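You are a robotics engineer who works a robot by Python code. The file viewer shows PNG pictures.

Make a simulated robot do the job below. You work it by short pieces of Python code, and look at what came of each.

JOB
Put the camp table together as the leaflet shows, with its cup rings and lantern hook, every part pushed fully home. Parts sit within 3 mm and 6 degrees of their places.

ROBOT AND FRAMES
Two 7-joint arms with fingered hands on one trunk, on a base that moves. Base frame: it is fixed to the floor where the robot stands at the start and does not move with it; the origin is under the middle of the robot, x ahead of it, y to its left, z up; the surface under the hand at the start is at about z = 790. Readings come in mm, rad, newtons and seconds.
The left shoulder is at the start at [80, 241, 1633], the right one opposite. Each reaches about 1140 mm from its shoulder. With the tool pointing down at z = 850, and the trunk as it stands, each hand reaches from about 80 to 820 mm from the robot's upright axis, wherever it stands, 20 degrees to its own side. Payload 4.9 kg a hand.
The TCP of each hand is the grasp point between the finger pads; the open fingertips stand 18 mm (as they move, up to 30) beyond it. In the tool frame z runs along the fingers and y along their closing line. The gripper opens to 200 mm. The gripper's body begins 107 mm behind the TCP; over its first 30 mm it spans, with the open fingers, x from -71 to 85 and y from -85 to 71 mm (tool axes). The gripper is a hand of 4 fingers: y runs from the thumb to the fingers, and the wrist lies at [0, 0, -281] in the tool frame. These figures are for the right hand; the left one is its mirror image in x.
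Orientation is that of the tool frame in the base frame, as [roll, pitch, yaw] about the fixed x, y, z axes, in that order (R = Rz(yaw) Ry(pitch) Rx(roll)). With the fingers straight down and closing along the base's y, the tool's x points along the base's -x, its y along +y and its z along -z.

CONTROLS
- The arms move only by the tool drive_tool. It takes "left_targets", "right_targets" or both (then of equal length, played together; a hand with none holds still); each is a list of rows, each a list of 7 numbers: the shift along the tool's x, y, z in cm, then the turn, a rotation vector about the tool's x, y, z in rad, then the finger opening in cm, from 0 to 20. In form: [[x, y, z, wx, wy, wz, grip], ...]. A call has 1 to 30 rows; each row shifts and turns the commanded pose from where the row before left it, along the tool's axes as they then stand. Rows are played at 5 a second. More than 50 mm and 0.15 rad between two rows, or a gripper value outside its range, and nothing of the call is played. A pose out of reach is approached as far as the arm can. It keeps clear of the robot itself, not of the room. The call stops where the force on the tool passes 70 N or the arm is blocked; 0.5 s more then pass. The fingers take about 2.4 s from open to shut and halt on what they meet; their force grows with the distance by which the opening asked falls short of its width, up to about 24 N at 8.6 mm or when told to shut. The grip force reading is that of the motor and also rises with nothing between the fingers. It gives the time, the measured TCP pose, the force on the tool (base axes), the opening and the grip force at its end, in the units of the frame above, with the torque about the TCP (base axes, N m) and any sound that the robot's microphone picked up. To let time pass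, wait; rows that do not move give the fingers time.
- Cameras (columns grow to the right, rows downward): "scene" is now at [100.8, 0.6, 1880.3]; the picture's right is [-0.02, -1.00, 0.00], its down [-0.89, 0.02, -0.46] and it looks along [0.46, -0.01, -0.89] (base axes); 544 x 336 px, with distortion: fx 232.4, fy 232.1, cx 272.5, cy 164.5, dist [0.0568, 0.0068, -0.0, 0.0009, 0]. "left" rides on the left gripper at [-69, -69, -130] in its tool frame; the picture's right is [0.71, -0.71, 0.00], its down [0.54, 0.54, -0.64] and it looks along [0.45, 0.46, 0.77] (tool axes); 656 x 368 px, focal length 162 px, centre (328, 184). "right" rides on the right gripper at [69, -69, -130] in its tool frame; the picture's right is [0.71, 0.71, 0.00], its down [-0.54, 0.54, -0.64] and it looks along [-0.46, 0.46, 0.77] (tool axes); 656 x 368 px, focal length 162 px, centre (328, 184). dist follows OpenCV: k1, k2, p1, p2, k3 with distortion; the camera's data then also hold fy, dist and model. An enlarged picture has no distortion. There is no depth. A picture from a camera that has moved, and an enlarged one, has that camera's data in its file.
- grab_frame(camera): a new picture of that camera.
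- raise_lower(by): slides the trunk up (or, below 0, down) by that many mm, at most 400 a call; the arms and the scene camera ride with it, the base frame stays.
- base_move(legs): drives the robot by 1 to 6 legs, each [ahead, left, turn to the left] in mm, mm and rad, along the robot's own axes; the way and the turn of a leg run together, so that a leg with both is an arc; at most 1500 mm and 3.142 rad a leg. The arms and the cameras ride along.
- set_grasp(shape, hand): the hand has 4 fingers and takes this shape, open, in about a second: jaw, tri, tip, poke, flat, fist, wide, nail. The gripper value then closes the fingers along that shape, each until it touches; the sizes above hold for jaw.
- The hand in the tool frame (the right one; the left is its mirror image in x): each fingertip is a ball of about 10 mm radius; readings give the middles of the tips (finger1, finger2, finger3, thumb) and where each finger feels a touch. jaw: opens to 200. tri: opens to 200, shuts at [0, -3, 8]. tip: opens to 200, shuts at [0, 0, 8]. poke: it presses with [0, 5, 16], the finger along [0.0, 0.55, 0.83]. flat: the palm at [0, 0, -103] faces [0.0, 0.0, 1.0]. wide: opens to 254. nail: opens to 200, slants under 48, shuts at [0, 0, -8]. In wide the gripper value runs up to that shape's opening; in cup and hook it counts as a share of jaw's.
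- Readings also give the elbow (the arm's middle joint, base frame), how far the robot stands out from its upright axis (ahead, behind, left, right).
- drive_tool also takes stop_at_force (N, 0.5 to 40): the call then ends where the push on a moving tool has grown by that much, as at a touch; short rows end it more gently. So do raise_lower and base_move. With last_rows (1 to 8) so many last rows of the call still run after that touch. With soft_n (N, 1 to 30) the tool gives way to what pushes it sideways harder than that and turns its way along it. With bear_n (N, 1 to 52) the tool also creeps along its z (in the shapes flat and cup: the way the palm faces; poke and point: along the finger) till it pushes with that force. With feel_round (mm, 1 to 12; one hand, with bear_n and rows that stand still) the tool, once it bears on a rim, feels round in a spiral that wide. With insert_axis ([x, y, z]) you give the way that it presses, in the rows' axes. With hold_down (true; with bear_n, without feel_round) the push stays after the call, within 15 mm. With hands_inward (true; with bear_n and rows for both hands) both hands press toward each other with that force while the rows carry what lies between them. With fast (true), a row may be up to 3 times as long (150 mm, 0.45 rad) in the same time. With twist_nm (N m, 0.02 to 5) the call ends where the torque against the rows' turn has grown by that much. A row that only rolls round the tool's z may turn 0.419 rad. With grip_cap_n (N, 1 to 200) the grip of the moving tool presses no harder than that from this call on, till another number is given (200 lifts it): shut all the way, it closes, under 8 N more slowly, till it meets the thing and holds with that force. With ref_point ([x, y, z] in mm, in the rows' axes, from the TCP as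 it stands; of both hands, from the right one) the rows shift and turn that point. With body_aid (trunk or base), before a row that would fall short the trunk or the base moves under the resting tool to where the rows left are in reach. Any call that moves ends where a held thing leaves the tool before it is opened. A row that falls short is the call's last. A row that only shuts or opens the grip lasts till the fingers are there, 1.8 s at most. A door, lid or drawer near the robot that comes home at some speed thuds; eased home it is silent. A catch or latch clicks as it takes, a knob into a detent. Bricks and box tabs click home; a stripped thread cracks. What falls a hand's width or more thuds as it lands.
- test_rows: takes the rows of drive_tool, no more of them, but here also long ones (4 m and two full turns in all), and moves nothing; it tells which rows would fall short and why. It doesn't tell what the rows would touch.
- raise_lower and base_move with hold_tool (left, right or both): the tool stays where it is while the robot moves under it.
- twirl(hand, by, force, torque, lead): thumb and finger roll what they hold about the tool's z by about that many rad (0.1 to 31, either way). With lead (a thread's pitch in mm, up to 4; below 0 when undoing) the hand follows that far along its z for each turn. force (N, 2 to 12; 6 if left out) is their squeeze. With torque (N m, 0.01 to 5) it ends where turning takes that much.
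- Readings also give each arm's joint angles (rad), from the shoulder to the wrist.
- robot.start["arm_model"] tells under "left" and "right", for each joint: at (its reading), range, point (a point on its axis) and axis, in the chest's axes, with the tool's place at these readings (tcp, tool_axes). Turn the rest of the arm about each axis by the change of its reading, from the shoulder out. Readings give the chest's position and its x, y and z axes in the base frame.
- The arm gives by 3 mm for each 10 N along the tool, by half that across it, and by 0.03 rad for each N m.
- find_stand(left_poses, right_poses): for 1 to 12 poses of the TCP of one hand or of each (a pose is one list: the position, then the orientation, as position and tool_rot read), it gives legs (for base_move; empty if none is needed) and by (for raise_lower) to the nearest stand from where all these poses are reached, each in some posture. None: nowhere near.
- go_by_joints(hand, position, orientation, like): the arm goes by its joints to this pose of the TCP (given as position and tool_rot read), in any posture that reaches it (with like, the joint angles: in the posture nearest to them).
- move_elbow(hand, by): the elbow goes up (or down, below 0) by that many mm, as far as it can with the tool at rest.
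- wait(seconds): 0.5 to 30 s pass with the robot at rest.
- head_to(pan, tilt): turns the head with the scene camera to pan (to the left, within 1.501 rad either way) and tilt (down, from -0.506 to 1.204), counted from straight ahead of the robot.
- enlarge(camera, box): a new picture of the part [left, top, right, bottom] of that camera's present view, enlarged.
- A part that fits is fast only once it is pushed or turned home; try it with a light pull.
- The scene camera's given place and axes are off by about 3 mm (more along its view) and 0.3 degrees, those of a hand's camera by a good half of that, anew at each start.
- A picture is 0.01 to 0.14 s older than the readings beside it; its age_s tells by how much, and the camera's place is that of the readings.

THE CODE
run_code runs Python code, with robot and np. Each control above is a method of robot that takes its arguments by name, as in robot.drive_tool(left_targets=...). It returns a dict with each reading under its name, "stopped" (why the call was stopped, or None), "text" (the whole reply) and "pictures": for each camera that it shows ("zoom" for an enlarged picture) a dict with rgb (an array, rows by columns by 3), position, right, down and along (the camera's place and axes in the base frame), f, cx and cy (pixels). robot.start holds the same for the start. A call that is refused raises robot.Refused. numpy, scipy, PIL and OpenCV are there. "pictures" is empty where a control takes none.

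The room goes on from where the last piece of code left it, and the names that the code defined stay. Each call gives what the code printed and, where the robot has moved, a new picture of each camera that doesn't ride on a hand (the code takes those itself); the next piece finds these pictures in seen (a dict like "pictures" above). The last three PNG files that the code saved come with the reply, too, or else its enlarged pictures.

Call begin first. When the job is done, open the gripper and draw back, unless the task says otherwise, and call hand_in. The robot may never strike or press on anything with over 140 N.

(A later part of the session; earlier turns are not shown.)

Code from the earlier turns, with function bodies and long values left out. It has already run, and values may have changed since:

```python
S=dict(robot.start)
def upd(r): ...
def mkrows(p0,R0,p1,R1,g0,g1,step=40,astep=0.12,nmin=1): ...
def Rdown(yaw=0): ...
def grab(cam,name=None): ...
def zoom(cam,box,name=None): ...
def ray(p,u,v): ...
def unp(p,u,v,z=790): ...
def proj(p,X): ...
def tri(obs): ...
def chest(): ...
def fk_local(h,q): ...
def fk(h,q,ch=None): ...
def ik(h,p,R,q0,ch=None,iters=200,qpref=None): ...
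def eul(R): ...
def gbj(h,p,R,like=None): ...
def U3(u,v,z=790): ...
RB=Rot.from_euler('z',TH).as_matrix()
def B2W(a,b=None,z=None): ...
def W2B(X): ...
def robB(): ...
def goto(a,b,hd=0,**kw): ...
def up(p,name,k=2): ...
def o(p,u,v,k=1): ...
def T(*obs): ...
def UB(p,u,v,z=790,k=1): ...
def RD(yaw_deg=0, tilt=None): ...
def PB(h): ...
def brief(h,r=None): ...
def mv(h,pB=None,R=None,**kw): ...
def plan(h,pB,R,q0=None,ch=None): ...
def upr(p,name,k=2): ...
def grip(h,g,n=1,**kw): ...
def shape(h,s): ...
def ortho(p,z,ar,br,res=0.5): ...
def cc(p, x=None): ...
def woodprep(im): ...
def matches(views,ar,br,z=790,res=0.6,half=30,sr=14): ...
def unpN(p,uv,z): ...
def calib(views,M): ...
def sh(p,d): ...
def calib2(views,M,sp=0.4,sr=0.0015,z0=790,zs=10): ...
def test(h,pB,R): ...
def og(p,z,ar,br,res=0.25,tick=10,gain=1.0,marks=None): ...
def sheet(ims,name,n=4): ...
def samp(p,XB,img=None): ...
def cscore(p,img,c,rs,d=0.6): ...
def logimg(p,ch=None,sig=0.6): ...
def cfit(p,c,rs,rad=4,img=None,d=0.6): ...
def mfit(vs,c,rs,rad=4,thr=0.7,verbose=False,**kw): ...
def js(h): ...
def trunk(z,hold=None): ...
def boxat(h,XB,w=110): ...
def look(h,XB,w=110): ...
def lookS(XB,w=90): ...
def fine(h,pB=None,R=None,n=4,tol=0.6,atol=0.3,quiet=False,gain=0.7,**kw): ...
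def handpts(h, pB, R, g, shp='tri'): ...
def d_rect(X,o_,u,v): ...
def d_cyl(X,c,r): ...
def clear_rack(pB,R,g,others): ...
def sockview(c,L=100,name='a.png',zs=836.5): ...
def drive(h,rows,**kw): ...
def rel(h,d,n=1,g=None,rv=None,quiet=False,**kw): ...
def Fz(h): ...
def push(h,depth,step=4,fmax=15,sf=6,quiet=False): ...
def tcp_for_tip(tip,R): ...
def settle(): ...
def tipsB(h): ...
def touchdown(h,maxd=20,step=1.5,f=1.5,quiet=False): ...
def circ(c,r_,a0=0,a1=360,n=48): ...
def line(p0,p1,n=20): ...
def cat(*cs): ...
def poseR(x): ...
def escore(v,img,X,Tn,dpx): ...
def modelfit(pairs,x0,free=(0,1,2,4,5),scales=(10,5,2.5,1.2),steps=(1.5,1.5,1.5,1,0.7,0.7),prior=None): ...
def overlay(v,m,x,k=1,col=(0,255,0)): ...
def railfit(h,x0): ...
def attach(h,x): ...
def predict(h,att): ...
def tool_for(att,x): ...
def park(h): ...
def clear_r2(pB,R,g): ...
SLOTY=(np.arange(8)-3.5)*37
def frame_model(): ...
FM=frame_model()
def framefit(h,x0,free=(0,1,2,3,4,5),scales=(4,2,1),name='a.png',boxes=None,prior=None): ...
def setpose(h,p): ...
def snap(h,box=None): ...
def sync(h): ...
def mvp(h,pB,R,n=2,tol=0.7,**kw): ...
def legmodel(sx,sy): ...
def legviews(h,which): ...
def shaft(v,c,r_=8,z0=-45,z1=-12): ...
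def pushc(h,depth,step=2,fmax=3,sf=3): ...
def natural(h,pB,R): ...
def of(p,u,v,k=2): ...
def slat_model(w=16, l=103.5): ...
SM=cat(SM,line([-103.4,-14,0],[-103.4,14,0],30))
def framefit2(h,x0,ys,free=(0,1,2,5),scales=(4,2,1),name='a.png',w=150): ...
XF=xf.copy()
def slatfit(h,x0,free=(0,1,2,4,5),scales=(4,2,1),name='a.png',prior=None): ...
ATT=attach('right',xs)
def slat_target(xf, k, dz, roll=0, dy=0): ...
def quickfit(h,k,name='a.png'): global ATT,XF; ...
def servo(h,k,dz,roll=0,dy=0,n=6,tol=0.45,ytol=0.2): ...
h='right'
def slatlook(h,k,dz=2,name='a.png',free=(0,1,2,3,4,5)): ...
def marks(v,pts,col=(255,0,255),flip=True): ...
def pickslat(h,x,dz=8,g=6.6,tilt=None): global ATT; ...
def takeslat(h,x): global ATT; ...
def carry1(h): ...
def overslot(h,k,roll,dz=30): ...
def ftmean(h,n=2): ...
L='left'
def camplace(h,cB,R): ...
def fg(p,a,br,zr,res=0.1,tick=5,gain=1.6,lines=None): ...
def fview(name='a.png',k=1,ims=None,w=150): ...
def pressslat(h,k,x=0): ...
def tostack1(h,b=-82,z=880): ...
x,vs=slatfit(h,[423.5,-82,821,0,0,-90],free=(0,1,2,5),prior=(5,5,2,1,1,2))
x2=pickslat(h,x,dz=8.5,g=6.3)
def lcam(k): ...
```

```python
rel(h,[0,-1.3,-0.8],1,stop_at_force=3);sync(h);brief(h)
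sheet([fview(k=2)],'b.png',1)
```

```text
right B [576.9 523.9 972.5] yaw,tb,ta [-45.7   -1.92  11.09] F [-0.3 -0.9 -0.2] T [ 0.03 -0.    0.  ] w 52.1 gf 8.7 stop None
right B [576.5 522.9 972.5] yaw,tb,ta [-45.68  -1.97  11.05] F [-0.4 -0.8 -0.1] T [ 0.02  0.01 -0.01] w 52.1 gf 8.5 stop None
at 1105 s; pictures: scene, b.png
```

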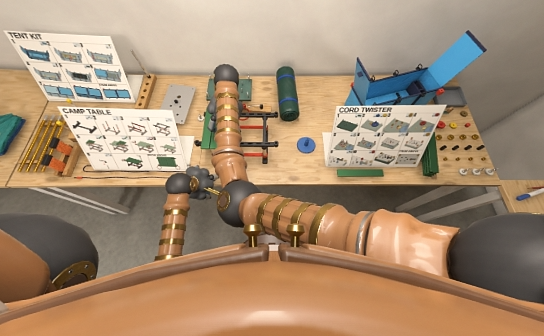

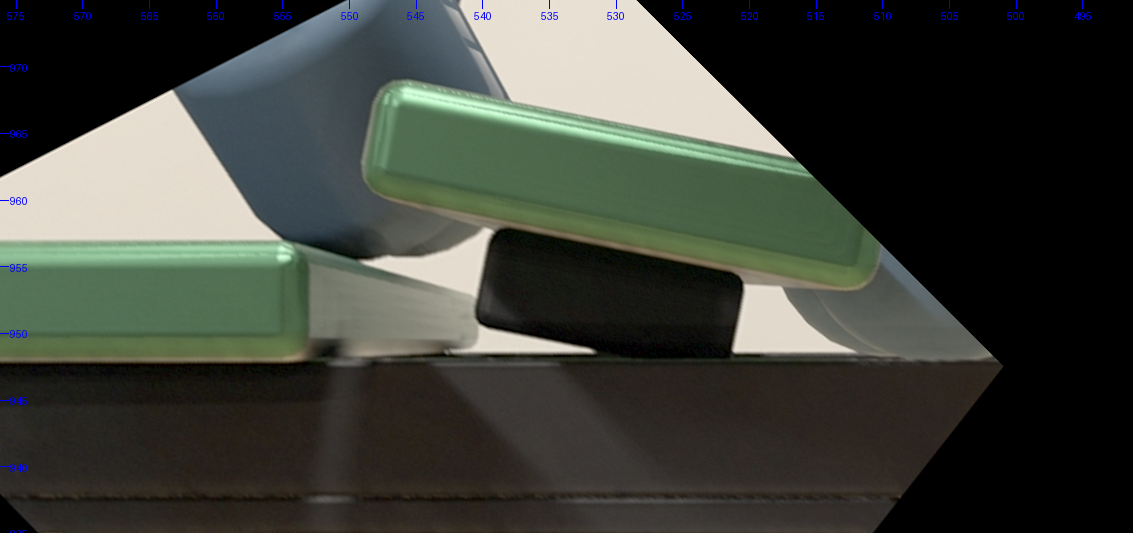

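```python
def quickfit(h,k,name='a.png'):
    # height, roll and pitch of the held slat are kept as known from the grasp
    global ATT
    sync(h)
    x0=predict(h,ATT);y=SLOTY[::-1][k];Rf=poseR(XF);R=poseR(x0)
    vs=[look(h,x0[:3]+R@[-88,0,0],150),look(h,x0[:3]+R@[62,0,0],150)]
    xs,s=modelfit([(v,SM) for v in vs],x0,free=(0,1,5),scales=(1.5,1),steps=(1.5,1.5,1.5,.7,.7,.7),prior=(2,2,2,1,1,1))
    ATT=attach(h,xs)
    X,Tn=FM
    if k<7:
        vf=[look(h,XF[:3]+Rf@[-75,y-50,0],150),look(h,XF[:3]+Rf@[75,y-50,0],150)];m=(X[:,1]<y-22)
    else:
        vf=[look(h,XF[:3]+Rf@[-75,-150,0],130),look(h,XF[:3]+Rf@[75,-160,0],130)];m=X[:,1]<y-20
    m&=(np.abs(X[:,1]-y)<130);mod=(X[m],Tn[m])
    xf,s2=modelfit([(v,mod) for v in vf],XF,free=(0,1,2,5) if k<6 else (0,1),scales=(3,1.5,1),steps=(1.5,1.5,1.5,.7,.7,.4),prior=(3,3,1,1,1,0.3))
    e=Rf.T@(xs[:3]-xf[:3])-[0,y,8]
    print('  slat-home',e.round(2),'roll,pitch',xs[3:5].round(2),'dyaw',round(xs[5]-xf[5],2),'| frame',xf.round(1),'s',round(s,2),round(s2,2))
    if name: sheet([overlay(v,SM,xs) for v in vs]+[overlay(v,mod,xf) for v in vf],name,2)
    return xs,xf
print(ATT)
ATT=(np.array([ATT[0][0],ATT[0][1],8.5]),(RB.T@RD(-45)).T@np.eye(3));print(ATT)
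rel(h,[0,0,1.5],1,quiet=True);rel(h,[0,0,0],2,rv=[0,1.9,0]);xs,xf=quickfit(h,2)
sheet([fview(k=2)],'b.png',1)
```

```text
(array([-0.2183498 ,  1.22866977,  6.12621322]), array([[-0.70728611,  0.70652593, -0.02382163],
       [ 0.70612812,  0.70768715,  0.02370608],
       [ 0.03360723, -0.00005414, -0.99943512]]))
(array([-0.2183498 ,  1.22866977,  8.5       ]), array([[-0.70710678,  0.70710678,  0.        ],
       [ 0.70710678,  0.70710678,  0.        ],
       [ 0.        ,  0.        , -1.        ]]))
right B [575.9 524.3 972.9] yaw,tb,ta [-46.01  -0.34  11.43] F [ 0.2 -0.  -0.2] T [ 0.01 -0.01  0.  ] w 51.9 gf 9.1 stop None
  slat-home [-0.71 -2.52 11.19] roll,pitch [11.44 -0.13] dyaw 0.06 | frame [577.4 473.8 946.2   0.    0.   -0.9] s 0.22 0.22
at 1107 s; pictures: scene, a.png, b.png
```

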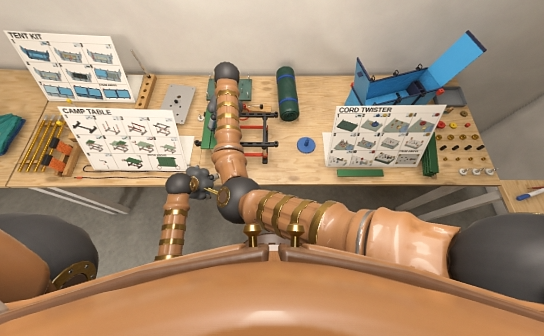

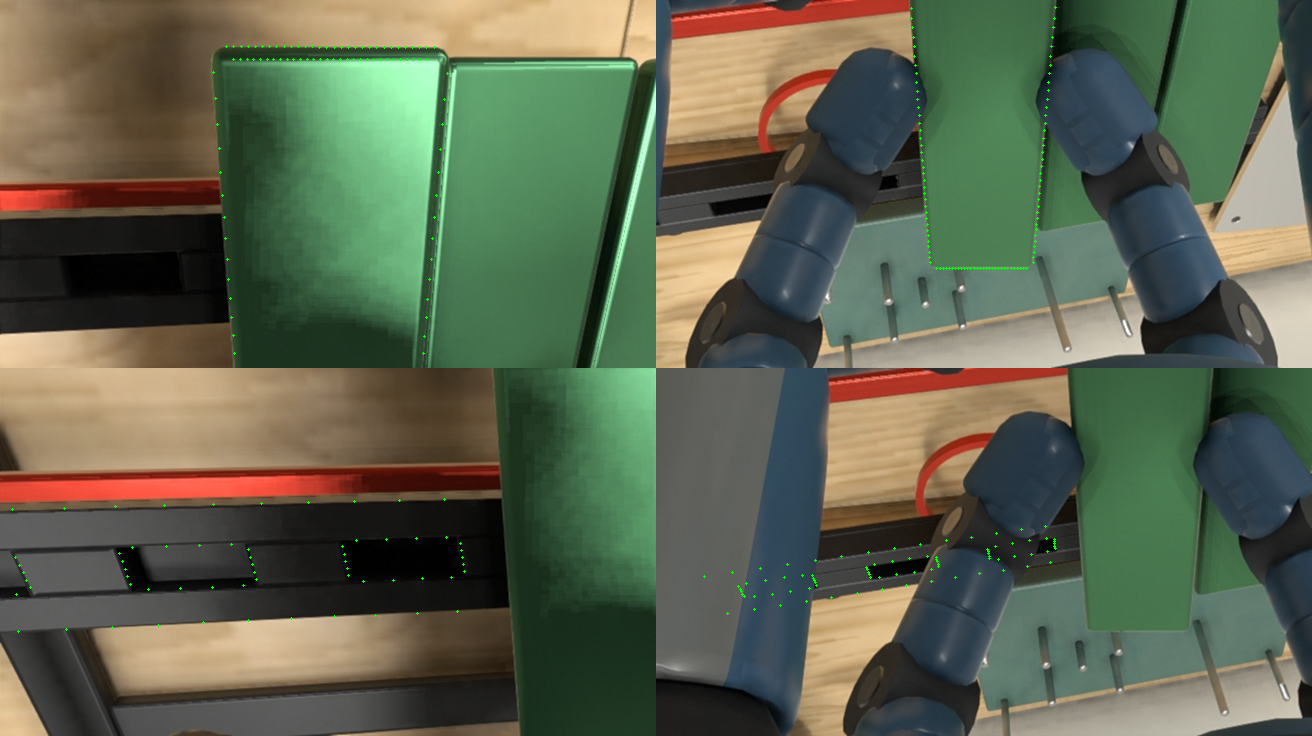

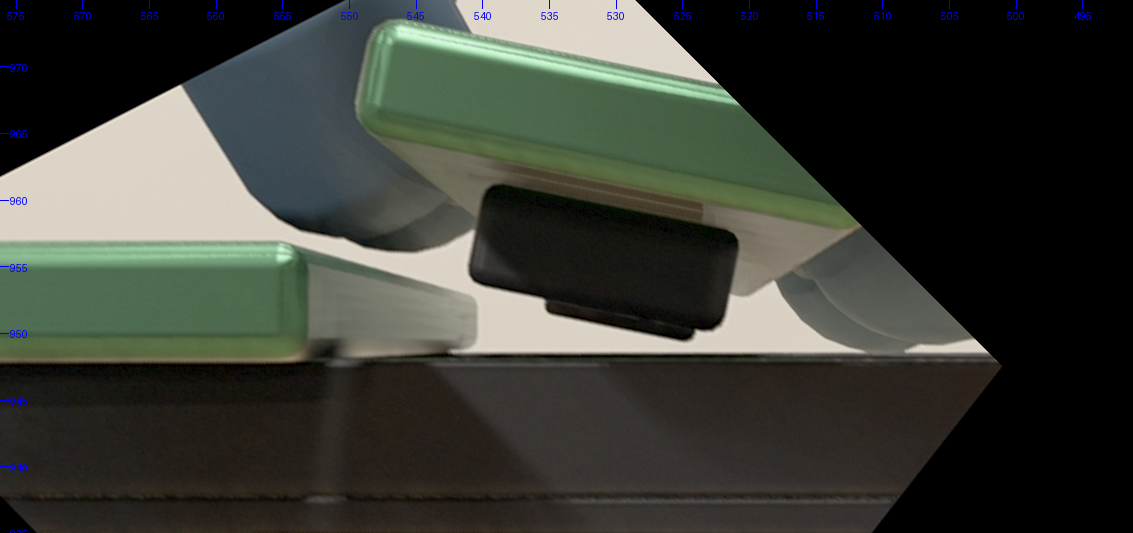

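```python
rel(h,[0.6,-0.7,0],1,quiet=True)
pushc(h,5,step=1.25,fmax=1.5,sf=2.5);xs,xf=quickfit(h,2)
sheet([fview(k=2)],'b.png',1)
```

```text
z [577. 524. 972.] F [-0.3 -0.4  0.1] T [-0.02  0.02  0.  ] 
  z [576.5 523.6 971.1] F [-0.7 -0.3  0.4] T [ 0.03  0.02 -0.01] 
  z [577.  523.2 970. ] F [ 0.5  0.4 -0.6] T [0.   0.02 0.03] 
  z [577.1 523.1 969.9] F [-0.   0.1  0.5] T [0.05 0.   0.07] 
  slat-home [-0.04 -3.52  7.12] roll,pitch [11.46 -0.15] dyaw 0.55 | frame [577.3 473.4 946.6   0.    0.   -1. ] s 0.21 0.23
at 1111 s; pictures: scene, a.png, b.png
```

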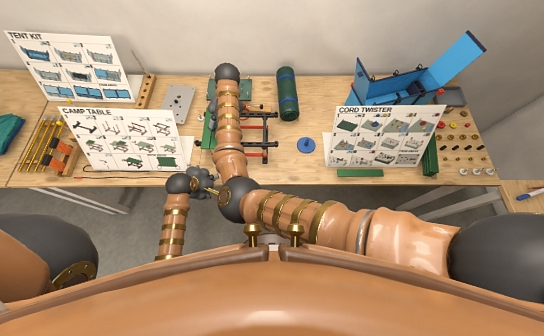

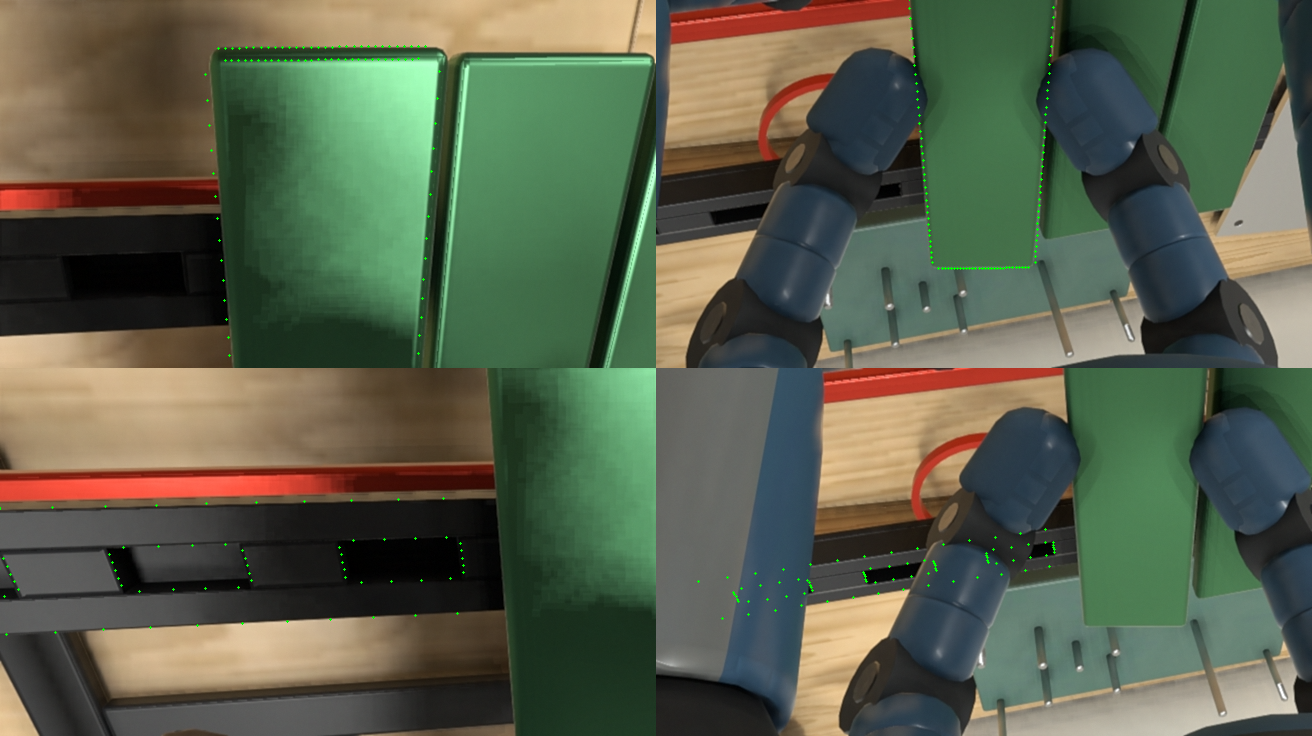

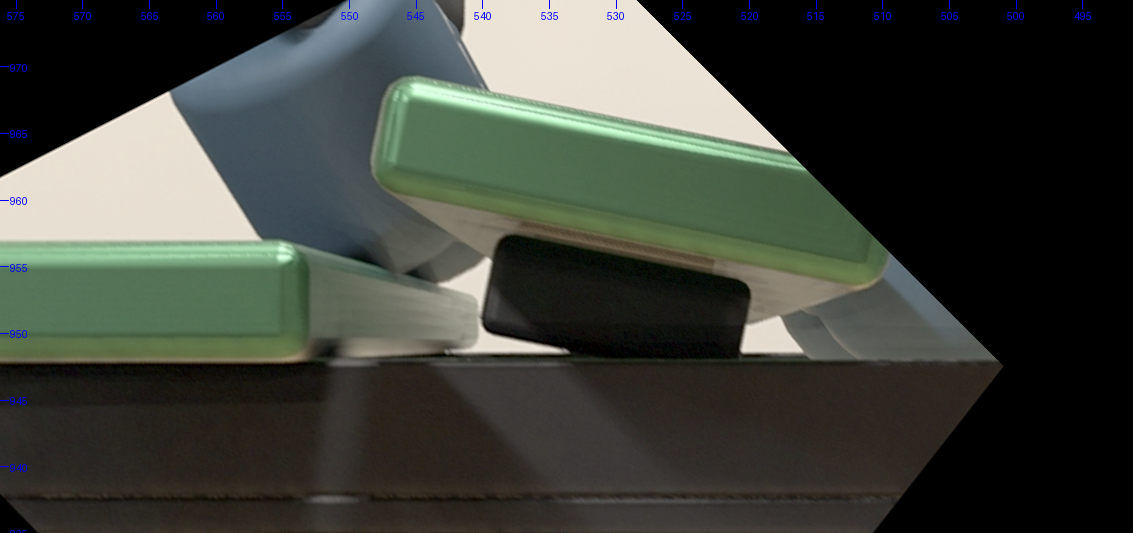

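```python
grip(h,6.4,4);rel(h,[0,0,12],2);sheet([fview(k=2)],'b.png',1)
```

```text
right B [576.3 523.9 980.9] yaw,tb,ta [-45.79  -0.29  11.51] F [-0.1  0.5 -0.5] T [0.01 0.01 0.03] w 62.6 gf 0.1 stop None
at 1113 s; pictures: scene, b.png
```

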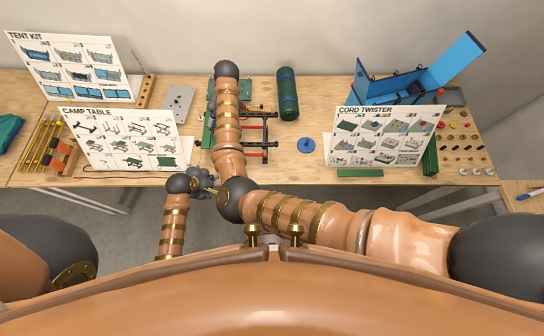

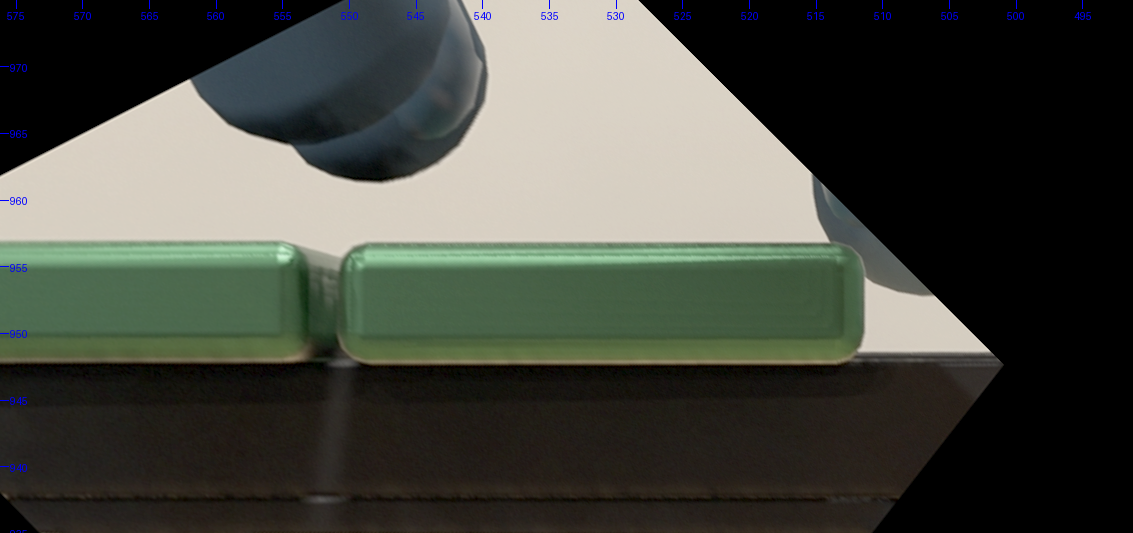

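```python
print(pressslat(h,2))
mv(h,[540,400,1020],RD(-60),quiet=True);mv(h,[440,230,1000],RD(-100),quiet=True);js(h)
natural(h,np.array([400,130,1000.]),RD(-135));js(h)
mv(h,[405,110,910],RD(-135),quiet=True);grip(h,6.4,2);mvp(h,[412,-100,862],RD(-135),n=1);js(h)
x,vs=slatfit(h,[423.5,-82,805,0,0,-90],free=(0,1,2,5),prior=(5,5,2,1,1,2));upr(snap(h),'b.png',2)
```

```text
right B [578.  527.8 980.7] yaw,tb,ta [-45.47  -0.21   0.15] F [-0.2  0.7  0.4] T [-0.01  0.01  0.02] w 4.8 gf 0.1 stop None
  z [576.3 528.4 980. ] F [ 0.3 -0.1 -0.4]
  z [577.9 526.9 978.1] F [-0.1  0.2  0.2]
  z [576.9 526.5 976.2] F [ 0.3 -0.2 -0.3]
  z [578.5 526.8 975.4] F [-0.5  0.7  2.1]
  >> heard: snap
  z [578.8 527.  975.4] F [-1.7  0.1  3.9]
  z [578.7 526.8 975.1] F [-1.5 -0.8  7.1]
['snap']
right [-1.539, 0.771, 1.754, 2.012, -0.777, -1.759, -0.304] elbow [  57.  391. 1235.]
q [ 0.08 -0.04 -0.19  2.14 -0.01 -1.98  0.88] err 33.6 0.12 elbow [  24.   93. 1111.] wrist [ 400.  130. 1283.]
right B [400.5 130.9 999.2] yaw,tb,ta [-135.14    0.14   -0.27] F [0.2 0.5 0.4] T [ 0.01 -0.01 -0.01] w 5.2 gf 0.0 stop None
[1.593, -0.642, -1.269, 2.149, -0.642, -1.861, 0.173] [148.2, 311.5, 1193.5]
right [1.593, -0.642, -1.269, 2.149, -0.642, -1.861, 0.173] elbow [  53.  341. 1193.]
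right B [ 409.1 -102.2  860.7] yaw,tb,ta [-135.17    0.09    0.05] F [ 0.3  0.6 -0.5] T [0.01 0.   0.04] w 63.8 gf 0.0 stop None
right [1.541, -0.054, -1.065, 1.772, -0.047, -1.745, 0.293] elbow [  40.   91. 1113.]
slat [422.8  -81.87 804.23   0.     0.   -90.2 ] 0.242 rel [ 13.7  20.3 -56.5]
at 1146 s; pictures: scene, a.png, b.png
```

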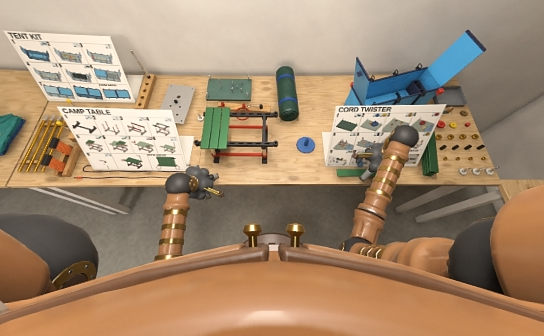

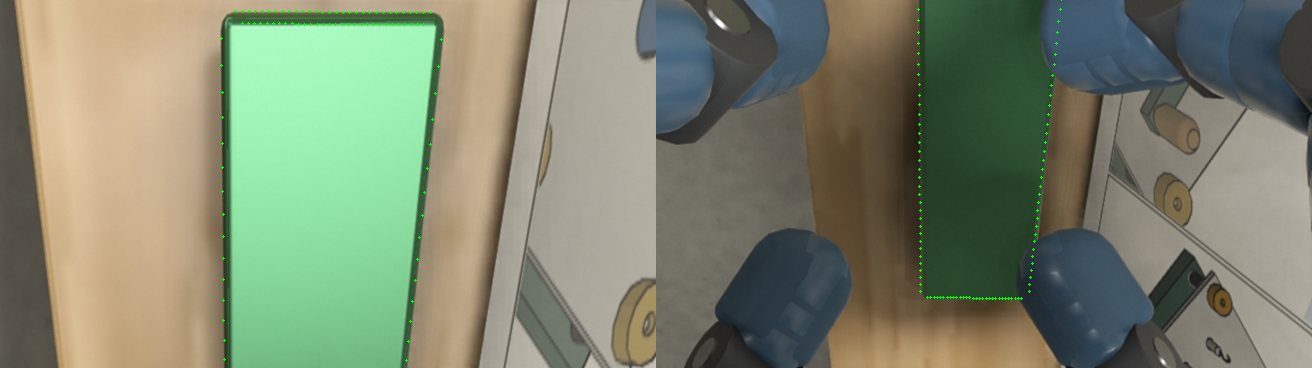

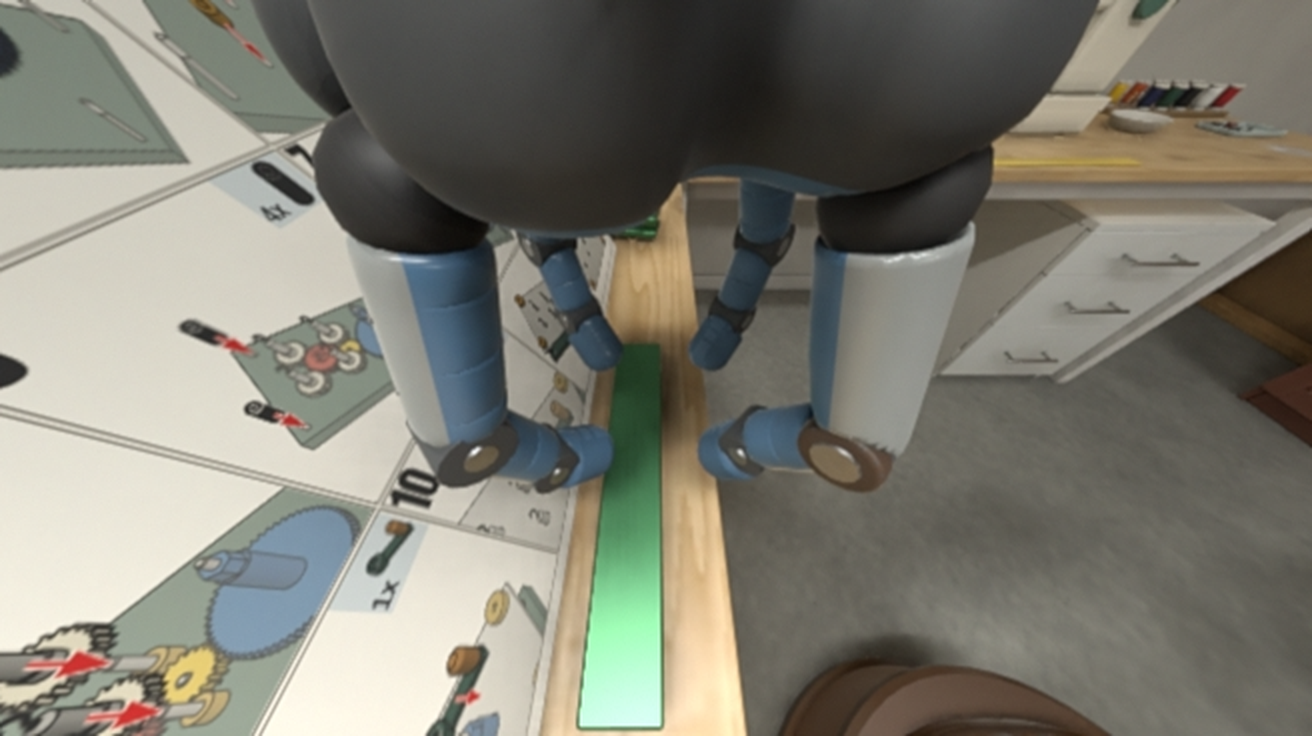

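```python
grip(h,0.5,3,grip_cap_n=200)
mvp(h,[421,-218,850],RD(-135),n=1);mvp(h,[422.5,-218,814.5],RD(-135),n=2,stop_at_force=2.5)
if not S['stopped']:
    r=mv(h,[422.5,-160,814.5],RD(-135),step=8,stop_at_force=3);sync(h)
    x,vs=slatfit(h,[422.8,PB(h)[1]+124,805,0,0,-90],free=(0,1,5),prior=(5,8,2,1,1,4));upr(snap(h),'b.png',2)
```

```text
right B [ 419.5 -217.6  850.3] yaw,tb,ta [-135.21    0.1     0.16] F [-0.2  0.2  0. ] T [ 0.01 -0.01  0.  ] w 4.6 gf 0.0 stop None
right B [ 425.  -218.4  814. ] yaw,tb,ta [-135.32   -0.18   -0.25] F [-0.8 -0.5  0.8] T [ 0.02 -0.03 -0.02] w 4.6 gf 0.0 stop None
right B [ 421.  -157.9  814.2] yaw,tb,ta [-134.79    0.1    -0.15] F [-0.3  0.3  1.2] T [-0.01 -0.   -0.02] w 4.6 gf 0.1 stop None
slat [417.1  -34.21 805.     0.     0.   -87.18] 0.097 rel [ -6.4 123.7  -8.8]
at 1159 s; pictures: scene, a.png, b.png
```

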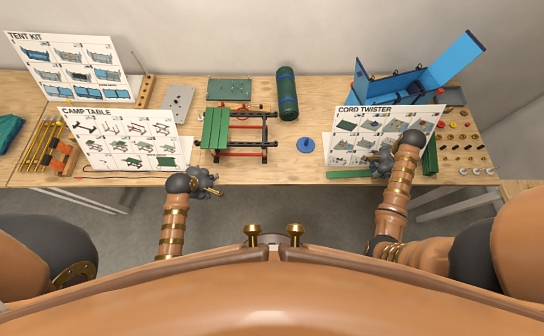

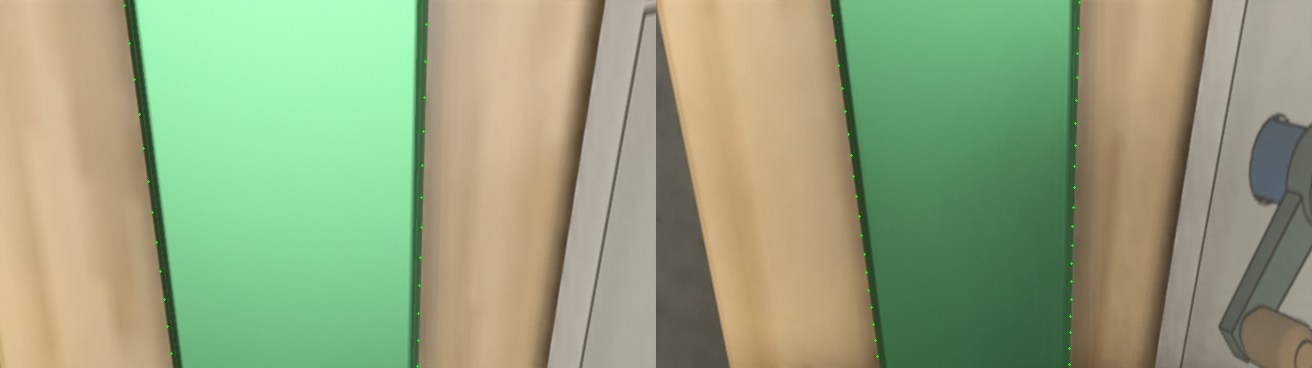

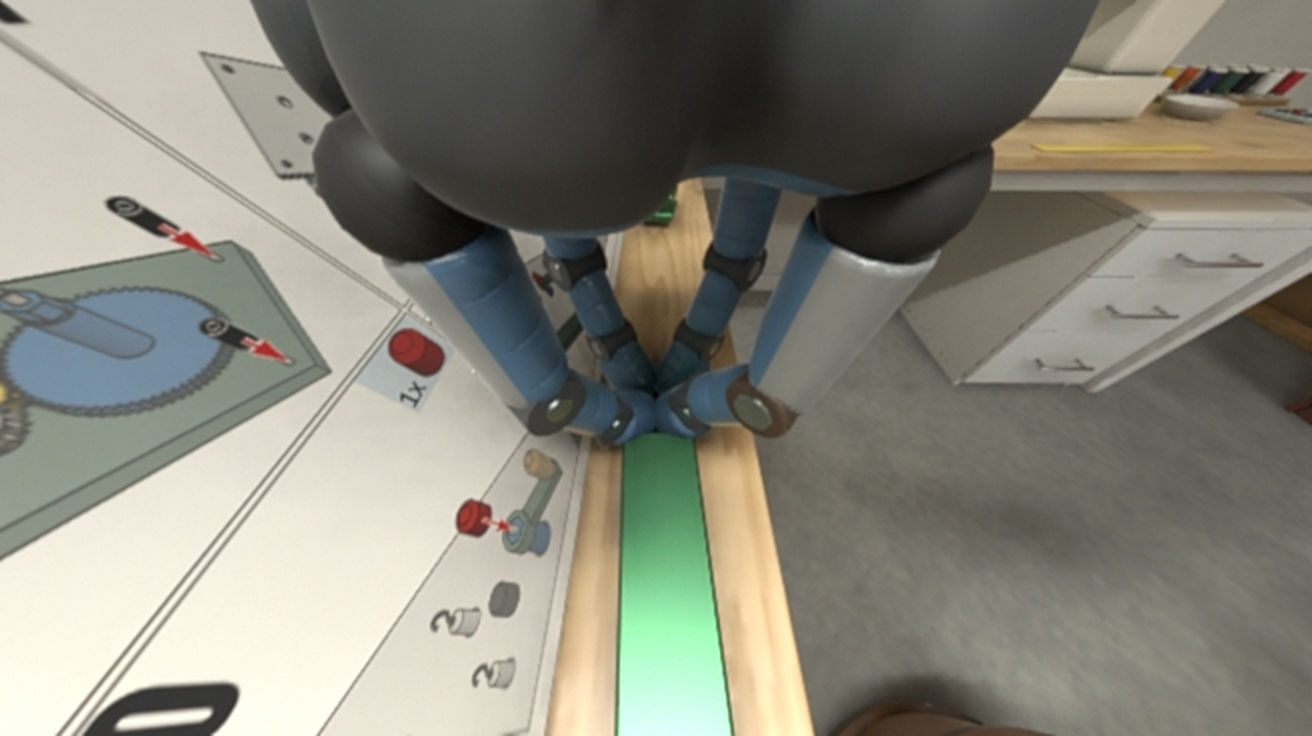

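```python
def sidefit(h,x):
    x=np.array(x,float);R=poseR(x)
    vs=[look(h,PB(h)+[0,110,-9],220)]
    m=np.abs(SM[1][:,0])>0.5;mod=(SM[0][m],SM[1][m])
    x1,s=modelfit([(v,mod) for v in vs],x,free=(0,5),scales=(8,4,2,1),steps=(1.5,1.5,1.5,.7,.7,.7))
    print('  slat',x1.round(1),round(s,2),'left end a',round(x1[0]-105*np.cos(np.radians(x1[5])),1));sheet([overlay(v,mod,x1) for v in vs],'a.png');return x1
for i in range(4):
    x=sidefit(h,[x[0],PB(h)[1]+124,805,0,0,x[5]])
    if x[0]<411.5 or x[5]>-84: break
    r=rel(h,[-0.8,25,0],3,stop_at_force=3);sync(h)
    if r['stopped']: break
x=sidefit(h,[x[0],PB(h)[1]+124,805,0,0,x[5]])
```

```text
slat [417.1 -33.9 805.    0.    0.  -87.2] 0.27 left end a 411.9
right B [ 420.8 -133.3  813.6] yaw,tb,ta [-134.79    0.06   -0.11] F [-0.8 -0.2  0.8] T [ 0.   -0.01  0.02] w 4.6 gf 0.0 stop None
  slat [413.4  -9.6 805.    0.    0.  -85.5] 0.28 left end a 405.1
right B [ 418.1 -110.6  813.7] yaw,tb,ta [-134.79    0.1    -0.15] F [-0.4 -0.   0.1] T [ 0.02 -0.    0.  ] w 4.5 gf 0.1 stop None
  slat [411.3  14.5 805.    0.    0.  -84.9] 0.28 left end a 402.1
  slat [411.3  14.5 805.    0.    0.  -84.9] 0.28 left end a 402.0
at 1163 s; pictures: scene, a.png
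```

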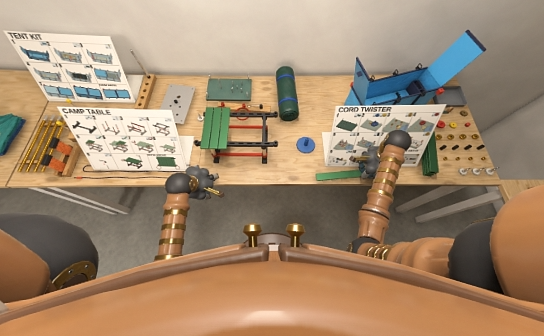

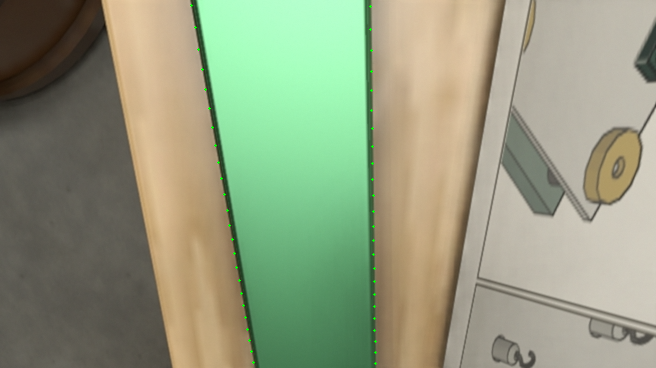

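```python
rel(h,[0,-6,0],1,quiet=True);rel(h,[-3,0,40],2,quiet=True);grip(h,6.3,3)
mvp(h,[408,12,858],RD(x[5]-45),n=1)
x,vs=slatfit(h,[411.3,13,805,0,0,x[5]],free=(0,1,5),prior=(5,8,2,1,1,2))
x2=pickslat(h,x,dz=8.5,g=6.3)
if x2 is not None and np.linalg.norm((x2[:2]-PB(h)[:2]))<1.8:
    def takeslat(h,x):
        global ATT
        grip(h,0,3,grip_cap_n=9);brief(h);print(tipsB(h).round(1))
        sync(h);ATT=attach(h,x)
        rel(h,[0,0,16],2);sync(h)
        xs,_=slatfit(h,predict(h,ATT),free=(0,1,5),prior=(3,3,3,1,2,2),scales=(3,1.5,1));ATT=attach(h,xs);print(ATT[0].round(1));return xs
    xs=takeslat(h,x2)
```

```text
right B [407.2  11.  859.2] yaw,tb,ta [-130.2    -0.07    0.24] F [-0.8 -0.1  0.1] T [-0.01 -0.01  0.  ] w 62.7 gf 0.0 stop None
slat [410.68  14.8  805.     0.     0.   -84.74] 0.276 rel [  3.5   3.8 -54.2]
right B [411.   14.1 831.5] yaw,tb,ta [-129.68    0.01   -0.35] F [-0.1 -0.1  0.3] T [-0.04  0.01  0.01] w 62.7 gf 0.1 stop None
slat [411.12  14.89 805.     0.     0.   -84.97] 0.278 rel [  0.1   0.8 -26.5]
right B [411.3  15.6 813.4] yaw,tb,ta [-130.25   -0.34    0.07] F [-0.1 -0.2 -0.4] T [-0.02  0.01  0.  ] w 62.7 gf 0.1 stop None
slat [410.41  14.88 805.     0.     0.   -84.8 ] 0.27 rel [-0.9 -0.7 -8.4]
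right B [411.3  16.3 813.6] yaw,tb,ta [-130.15   -0.34    0.17] F [0.1 0.  0.6] T [-0.01 -0.02  0.01] w 51.6 gf 9.4 stop None
[[435.5  41.8 807.1]
 [437.9  -5.1 806.3]
 [388.4  -9.2 806.1]
 [386.2  38.  805.6]]
right B [410.3  14.4 830.2] yaw,tb,ta [-130.27   -0.34    0.17] F [-0.1  0.2 -0.2] T [ 0.01 -0.01  0.03] w 51.0 gf 8.6 stop None
slat [413.37  13.84 821.29  -0.02   0.07 -85.5 ] 0.278 rel [ 1.3 -2.4 -8.3]
[-1.   2.5  8.3]
at 1179 s; pictures: scene, a.png
```

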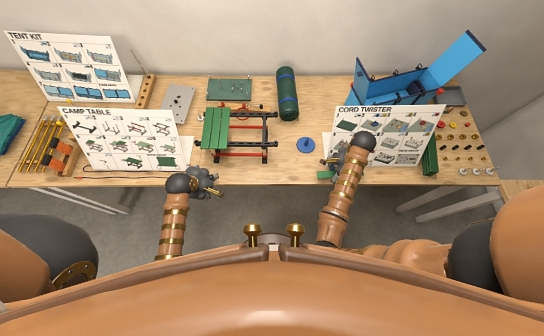

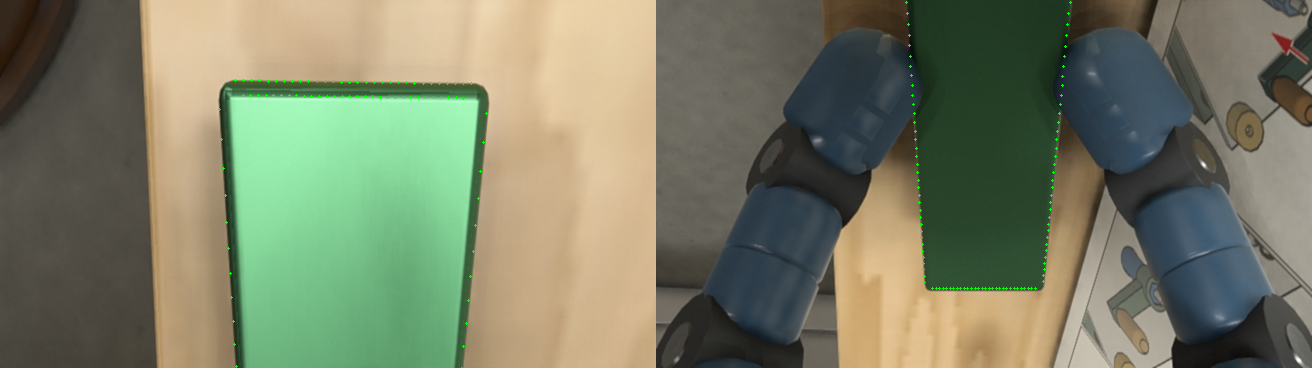

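```python
mv(h,[405,40,900],RD(-130),quiet=True);mv(h,[410,150,930],RD(-130),quiet=True);mv(h,[480,230,1010],RD(-90),quiet=True);js(h)
overslot(h,3,11);js(h);lcam(3)
xs,xf=servo(h,3,11.5,11,-2.9,tol=0.55,ytol=0.35,n=5)
sheet([fview(k=3)],'b.png',1)
```

```text
right [1.761, -0.476, -1.763, 1.923, -0.508, -1.969, -0.195] elbow [  87.  286. 1165.]
  !! right hand out of reach, approached as far as the arm can: row 4 (row 4: joint 1 at its end (1 is at the shoulder); short by 6.0 mm and 0.052 rad)
right B [ 572.4  492.7 1000.4] yaw,tb,ta [-45.45  -0.03   7.84] F [-0.  -0.3  0. ] T [ 0.02 -0.03  0.02] w 50.6 gf 9.6 stop None
right [1.855, -1.033, -1.627, 1.34, -0.895, -1.508, -0.855] elbow [ 155.  445. 1333.]
  slat-home [-2.1   0.74 39.08] roll,pitch [7.4  0.04] dyaw -0.28 | frame [576.4 472.4 946.6   0.    0.   -0.9] s 0.18 0.22
  !! right hand out of reach, approached as far as the arm can: row 1 (row 1: joint 1 at its end (1 is at the shoulder); short by 5.0 mm and 0.017 rad)
right B [571.8 491.4 995.7] yaw,tb,ta [-45.38   0.11   8.36] F [-0.1  0.1 -0.4] T [-0.    0.04  0.01] w 51.1 gf 8.6 stop None
  slat-home [-2.85  0.48 34.22] roll,pitch [7.91 0.16] dyaw -0.29 | frame [578.1 473.6 947.    0.    0.   -0.8] s 0.19 0.22
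at 1190 s; pictures: scene, a.png, b.png
```

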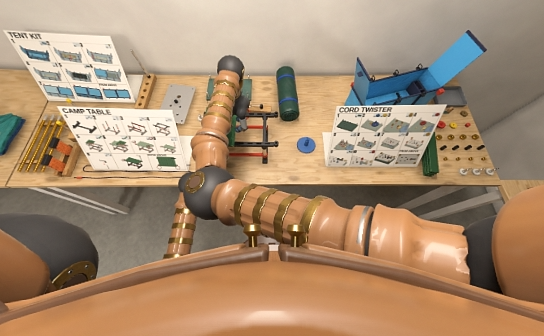

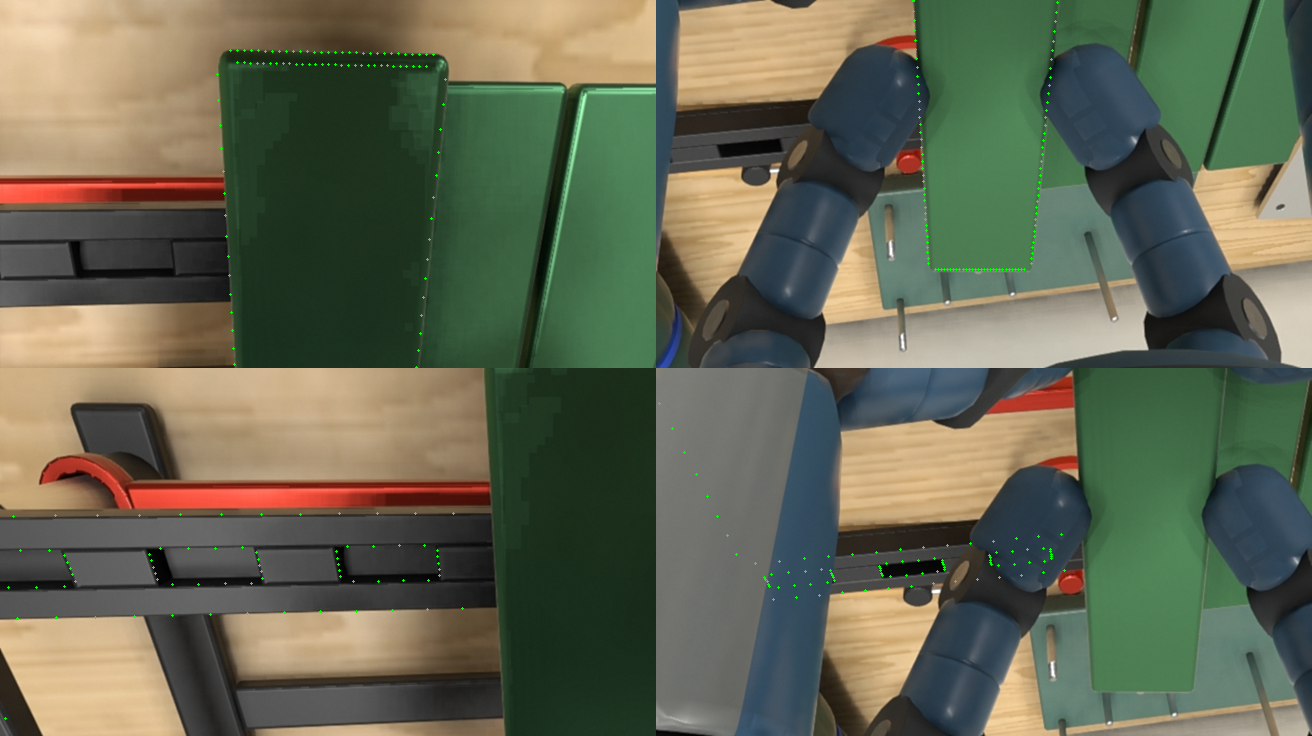

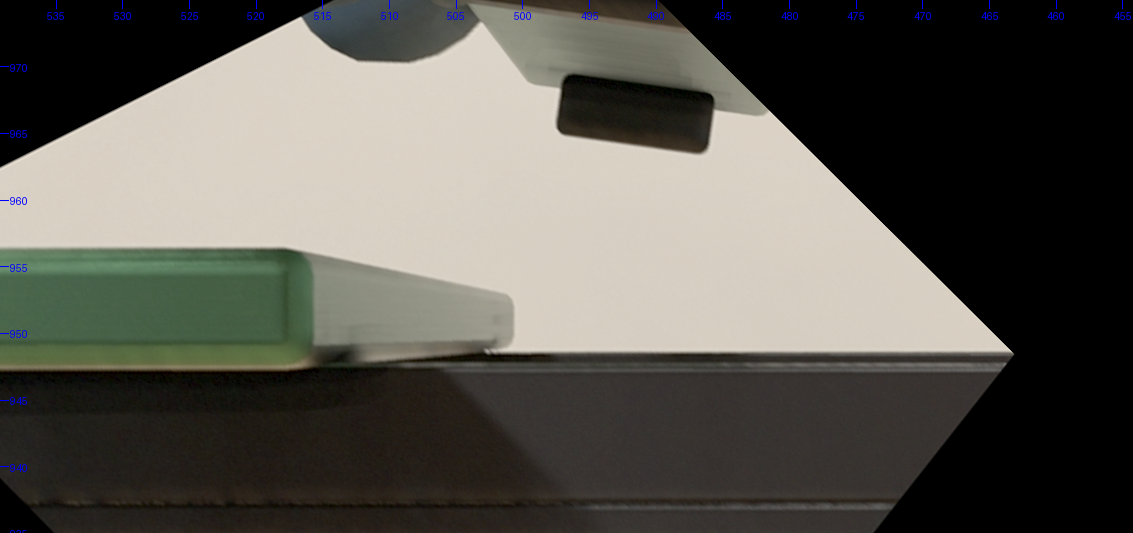

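```python
rel(h,[-5,0,25],1)
r=upd(robot.move_elbow(hand=h,by=-160));print(r['text'][:300]);js(h);brief(h)
```

```text
right B [ 564.7  493.8 1020.9] yaw,tb,ta [-45.48   0.01   8.28] F [-0.3  0.1 -0.2] T [-0.01  0.03 -0.03] w 51.1 gf 8.9 stop None
time: 1192.2
left_position: [519.4, 451.5, 844.1]
left_tool_rot: [2.786, 0.139, 1.645]
left_ft_force: [-0.4, 0.3, 0.1]
left_torque: [0.03, -0.01, -0.01]
left_gripper_width: 29.8
left_finger_force: 0.1
left_shape: tri
left_fingertips: [[-24.7, -0.2, 8.1], [-0.2, 24.9, 8.0], [24.5, -0.8, 8.2], [0.1, -
right [1.854, -0.927, -1.798, 1.391, -0.752, -1.641, -0.78] elbow [ 149.  424. 1295.]
right B [ 565.   492.2 1021.7] yaw,tb,ta [-45.48   0.09   8.2 ] F [0.  0.5 0.4] T [ 0.    0.   -0.01] w 51.1 gf 8.9 stop None
at 1192 s; pictures: scene
```

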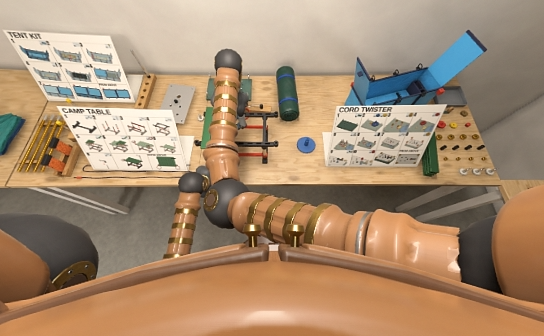

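```python
mv(h,[480,300,1030],RD(-70),quiet=True);mv(h,[385,90,1020],RD(-90));js(h)
r=upd(robot.move_elbow(hand=h,by=-200));js(h);brief(h)
print([ (j['range']) for j in robot.start['arm_model']['right']['joints']] if 'joints' in robot.start['arm_model']['right'] else robot.start['arm_model']['right'])
```

```text
right B [ 383.4   89.7 1022.4] yaw,tb,ta [-89.99   0.32  -0.57] F [-0.9  0.5  0. ] T [0.01 0.   0.02] w 51.1 gf 9.6 stop None
right [1.7, -0.728, -1.237, 2.227, -0.723, -1.854, -0.817] elbow [  84.  365. 1216.]
right [1.566, -0.497, -1.271, 2.224, -0.538, -2.004, -0.59] elbow [  45.  292. 1162.]
right B [ 383.5   89.3 1021.9] yaw,tb,ta [-89.99   0.32  -0.69] F [ 0.6 -0.5 -0.9] T [-0.    0.01 -0.01] w 51.1 gf 9.0 stop None
{'at': [-0.21764, 0.3077, -0.10088, 1.70484, 0.03281, -2.00835, -1.24267], 'range': [[-1.8675, 1.8675], [-1.15192, 2.16421], [-2.56563, 2.56563], [0.03491, 2.56563], [-2.86234, 2.86234], [-2.00713, 2.00713], [-3.00197, 3.00197]], 'point': [[73.3, -242.9, 110.5], [73.8, -242.7, 0.2], [113.9, -233.8, -127.5], [245.0, -200.5, -412.8], [375.2, -157.6, -393.5], [615.2, -75.9, -272.9], [615.6, -75.8, -342.9]], 'axis': [[0.0038, 0.0011, -1.0], [0.216, -0.9764, -0.0002], [0.2994, 0.0665, -0.9518], [0.3084, -0.9508, 0.0306], [0.8548, 0.2911, 0.4296], [0.322, -0.9468, 0.001], [0.0066, 0.0012, -1.0]], 'slides': [False, False, False, False, False, False, False], 'tcp': [617.0, -75.6, -553.6], 'tool_axes': [[-1.0, 0.0003, -0.0066], [0.0003, 1.0, 0.0012], [0.0066, 0.0012, -1.0]]}
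at 1197 s; pictures: scene
```

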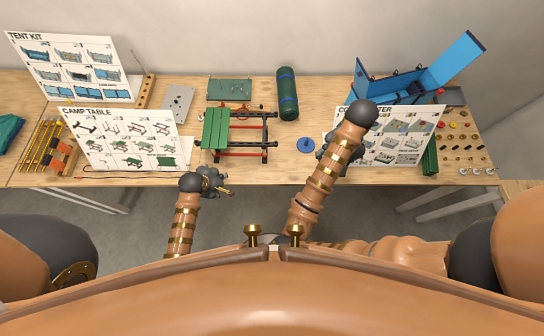

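```python
mv(h,[330,-50,1000],RD(-100),quiet=True);mv(h,[205,-260,930],RD(-135));js(h)
r=upd(robot.move_elbow(hand=h,by=-200));js(h);brief(h)
```

```text
right B [ 208.6 -259.3  928.5] yaw,tb,ta [-135.25    0.1     0.27] F [-0.5  0.  -0.1] T [-0.01  0.02  0.06] w 51.1 gf 9.1 stop None
right [1.55, -0.108, -0.473, 2.009, -0.051, -1.916, -0.318] elbow [  25.  101. 1113.]
right [1.55, -0.108, -0.473, 2.009, -0.052, -1.915, -0.318] elbow [  22.   98. 1107.]
right B [ 206.9 -260.8  928.9] yaw,tb,ta [-135.25    0.1     0.27] F [-0.4 -0.  -0.2] T [-0.01 -0.01  0.01] w 51.1 gf 8.7 stop None
at 1202 s; pictures: scene
```

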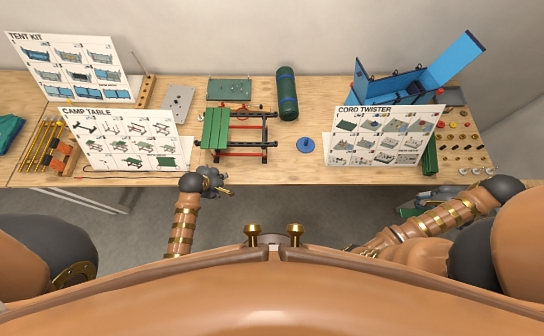

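```python
q0=np.array(S[h+'_joint angles'])
tp=np.array([260,-300,930.])
q=plan(h,tp,RD(-135),[0.2,0.2,0.8,1.85,0,-1.9,-0.3])
dev=[W2B(fk(h,q0+(q-q0)*t)[0]).round() for t in np.linspace(0,1,7)];print(np.array(dev))
```

```text
q [ 0.2   0.06  0.81  1.86 -0.05 -1.91 -0.24] err 0.0 0.0 elbow [  50.   45. 1114.] wrist [ 260. -300. 1211.]
[[ 204. -261.  929.]
 [ 197. -274.  927.]
 [ 197. -287.  928.]
 [ 205. -299.  930.]
 [ 220. -306.  932.]
 [ 239. -307.  933.]
 [ 260. -300.  930.]]
at 1202 s; pictures: none, as the robot has not moved
```

```python
gbj(h,B2W(tp),RD(-135),q);js(h);sync(h)
xs,_=slatfit(h,predict(h,ATT),free=(0,1,5),prior=(3,3,3,1,2,2),scales=(3,1.5,1));ATT=attach(h,xs);print(ATT[0].round(1))
```

```text
right B [ 260.7 -300.6  929.8] yaw,tb,ta [-135.25    0.06    0.23] F [1.1 0.6 0.3] T [0.02 0.02 0.01] w 51.1 gf 8.8 stop None
[0.237, 0.056, 0.773, 1.866, -0.04, -1.908, -0.246] [62.0, 27.3, 1112.9]
right [0.237, 0.056, 0.773, 1.866, -0.04, -1.908, -0.246] elbow [  52.   44. 1113.]
slat [ 261.57 -303.73  920.74   -0.5     0.21  -90.9 ] 0.246 rel [ 0.5 -3.  -8.2]
[-1.8  2.5  8.2]
at 1207 s; pictures: scene, a.png
```

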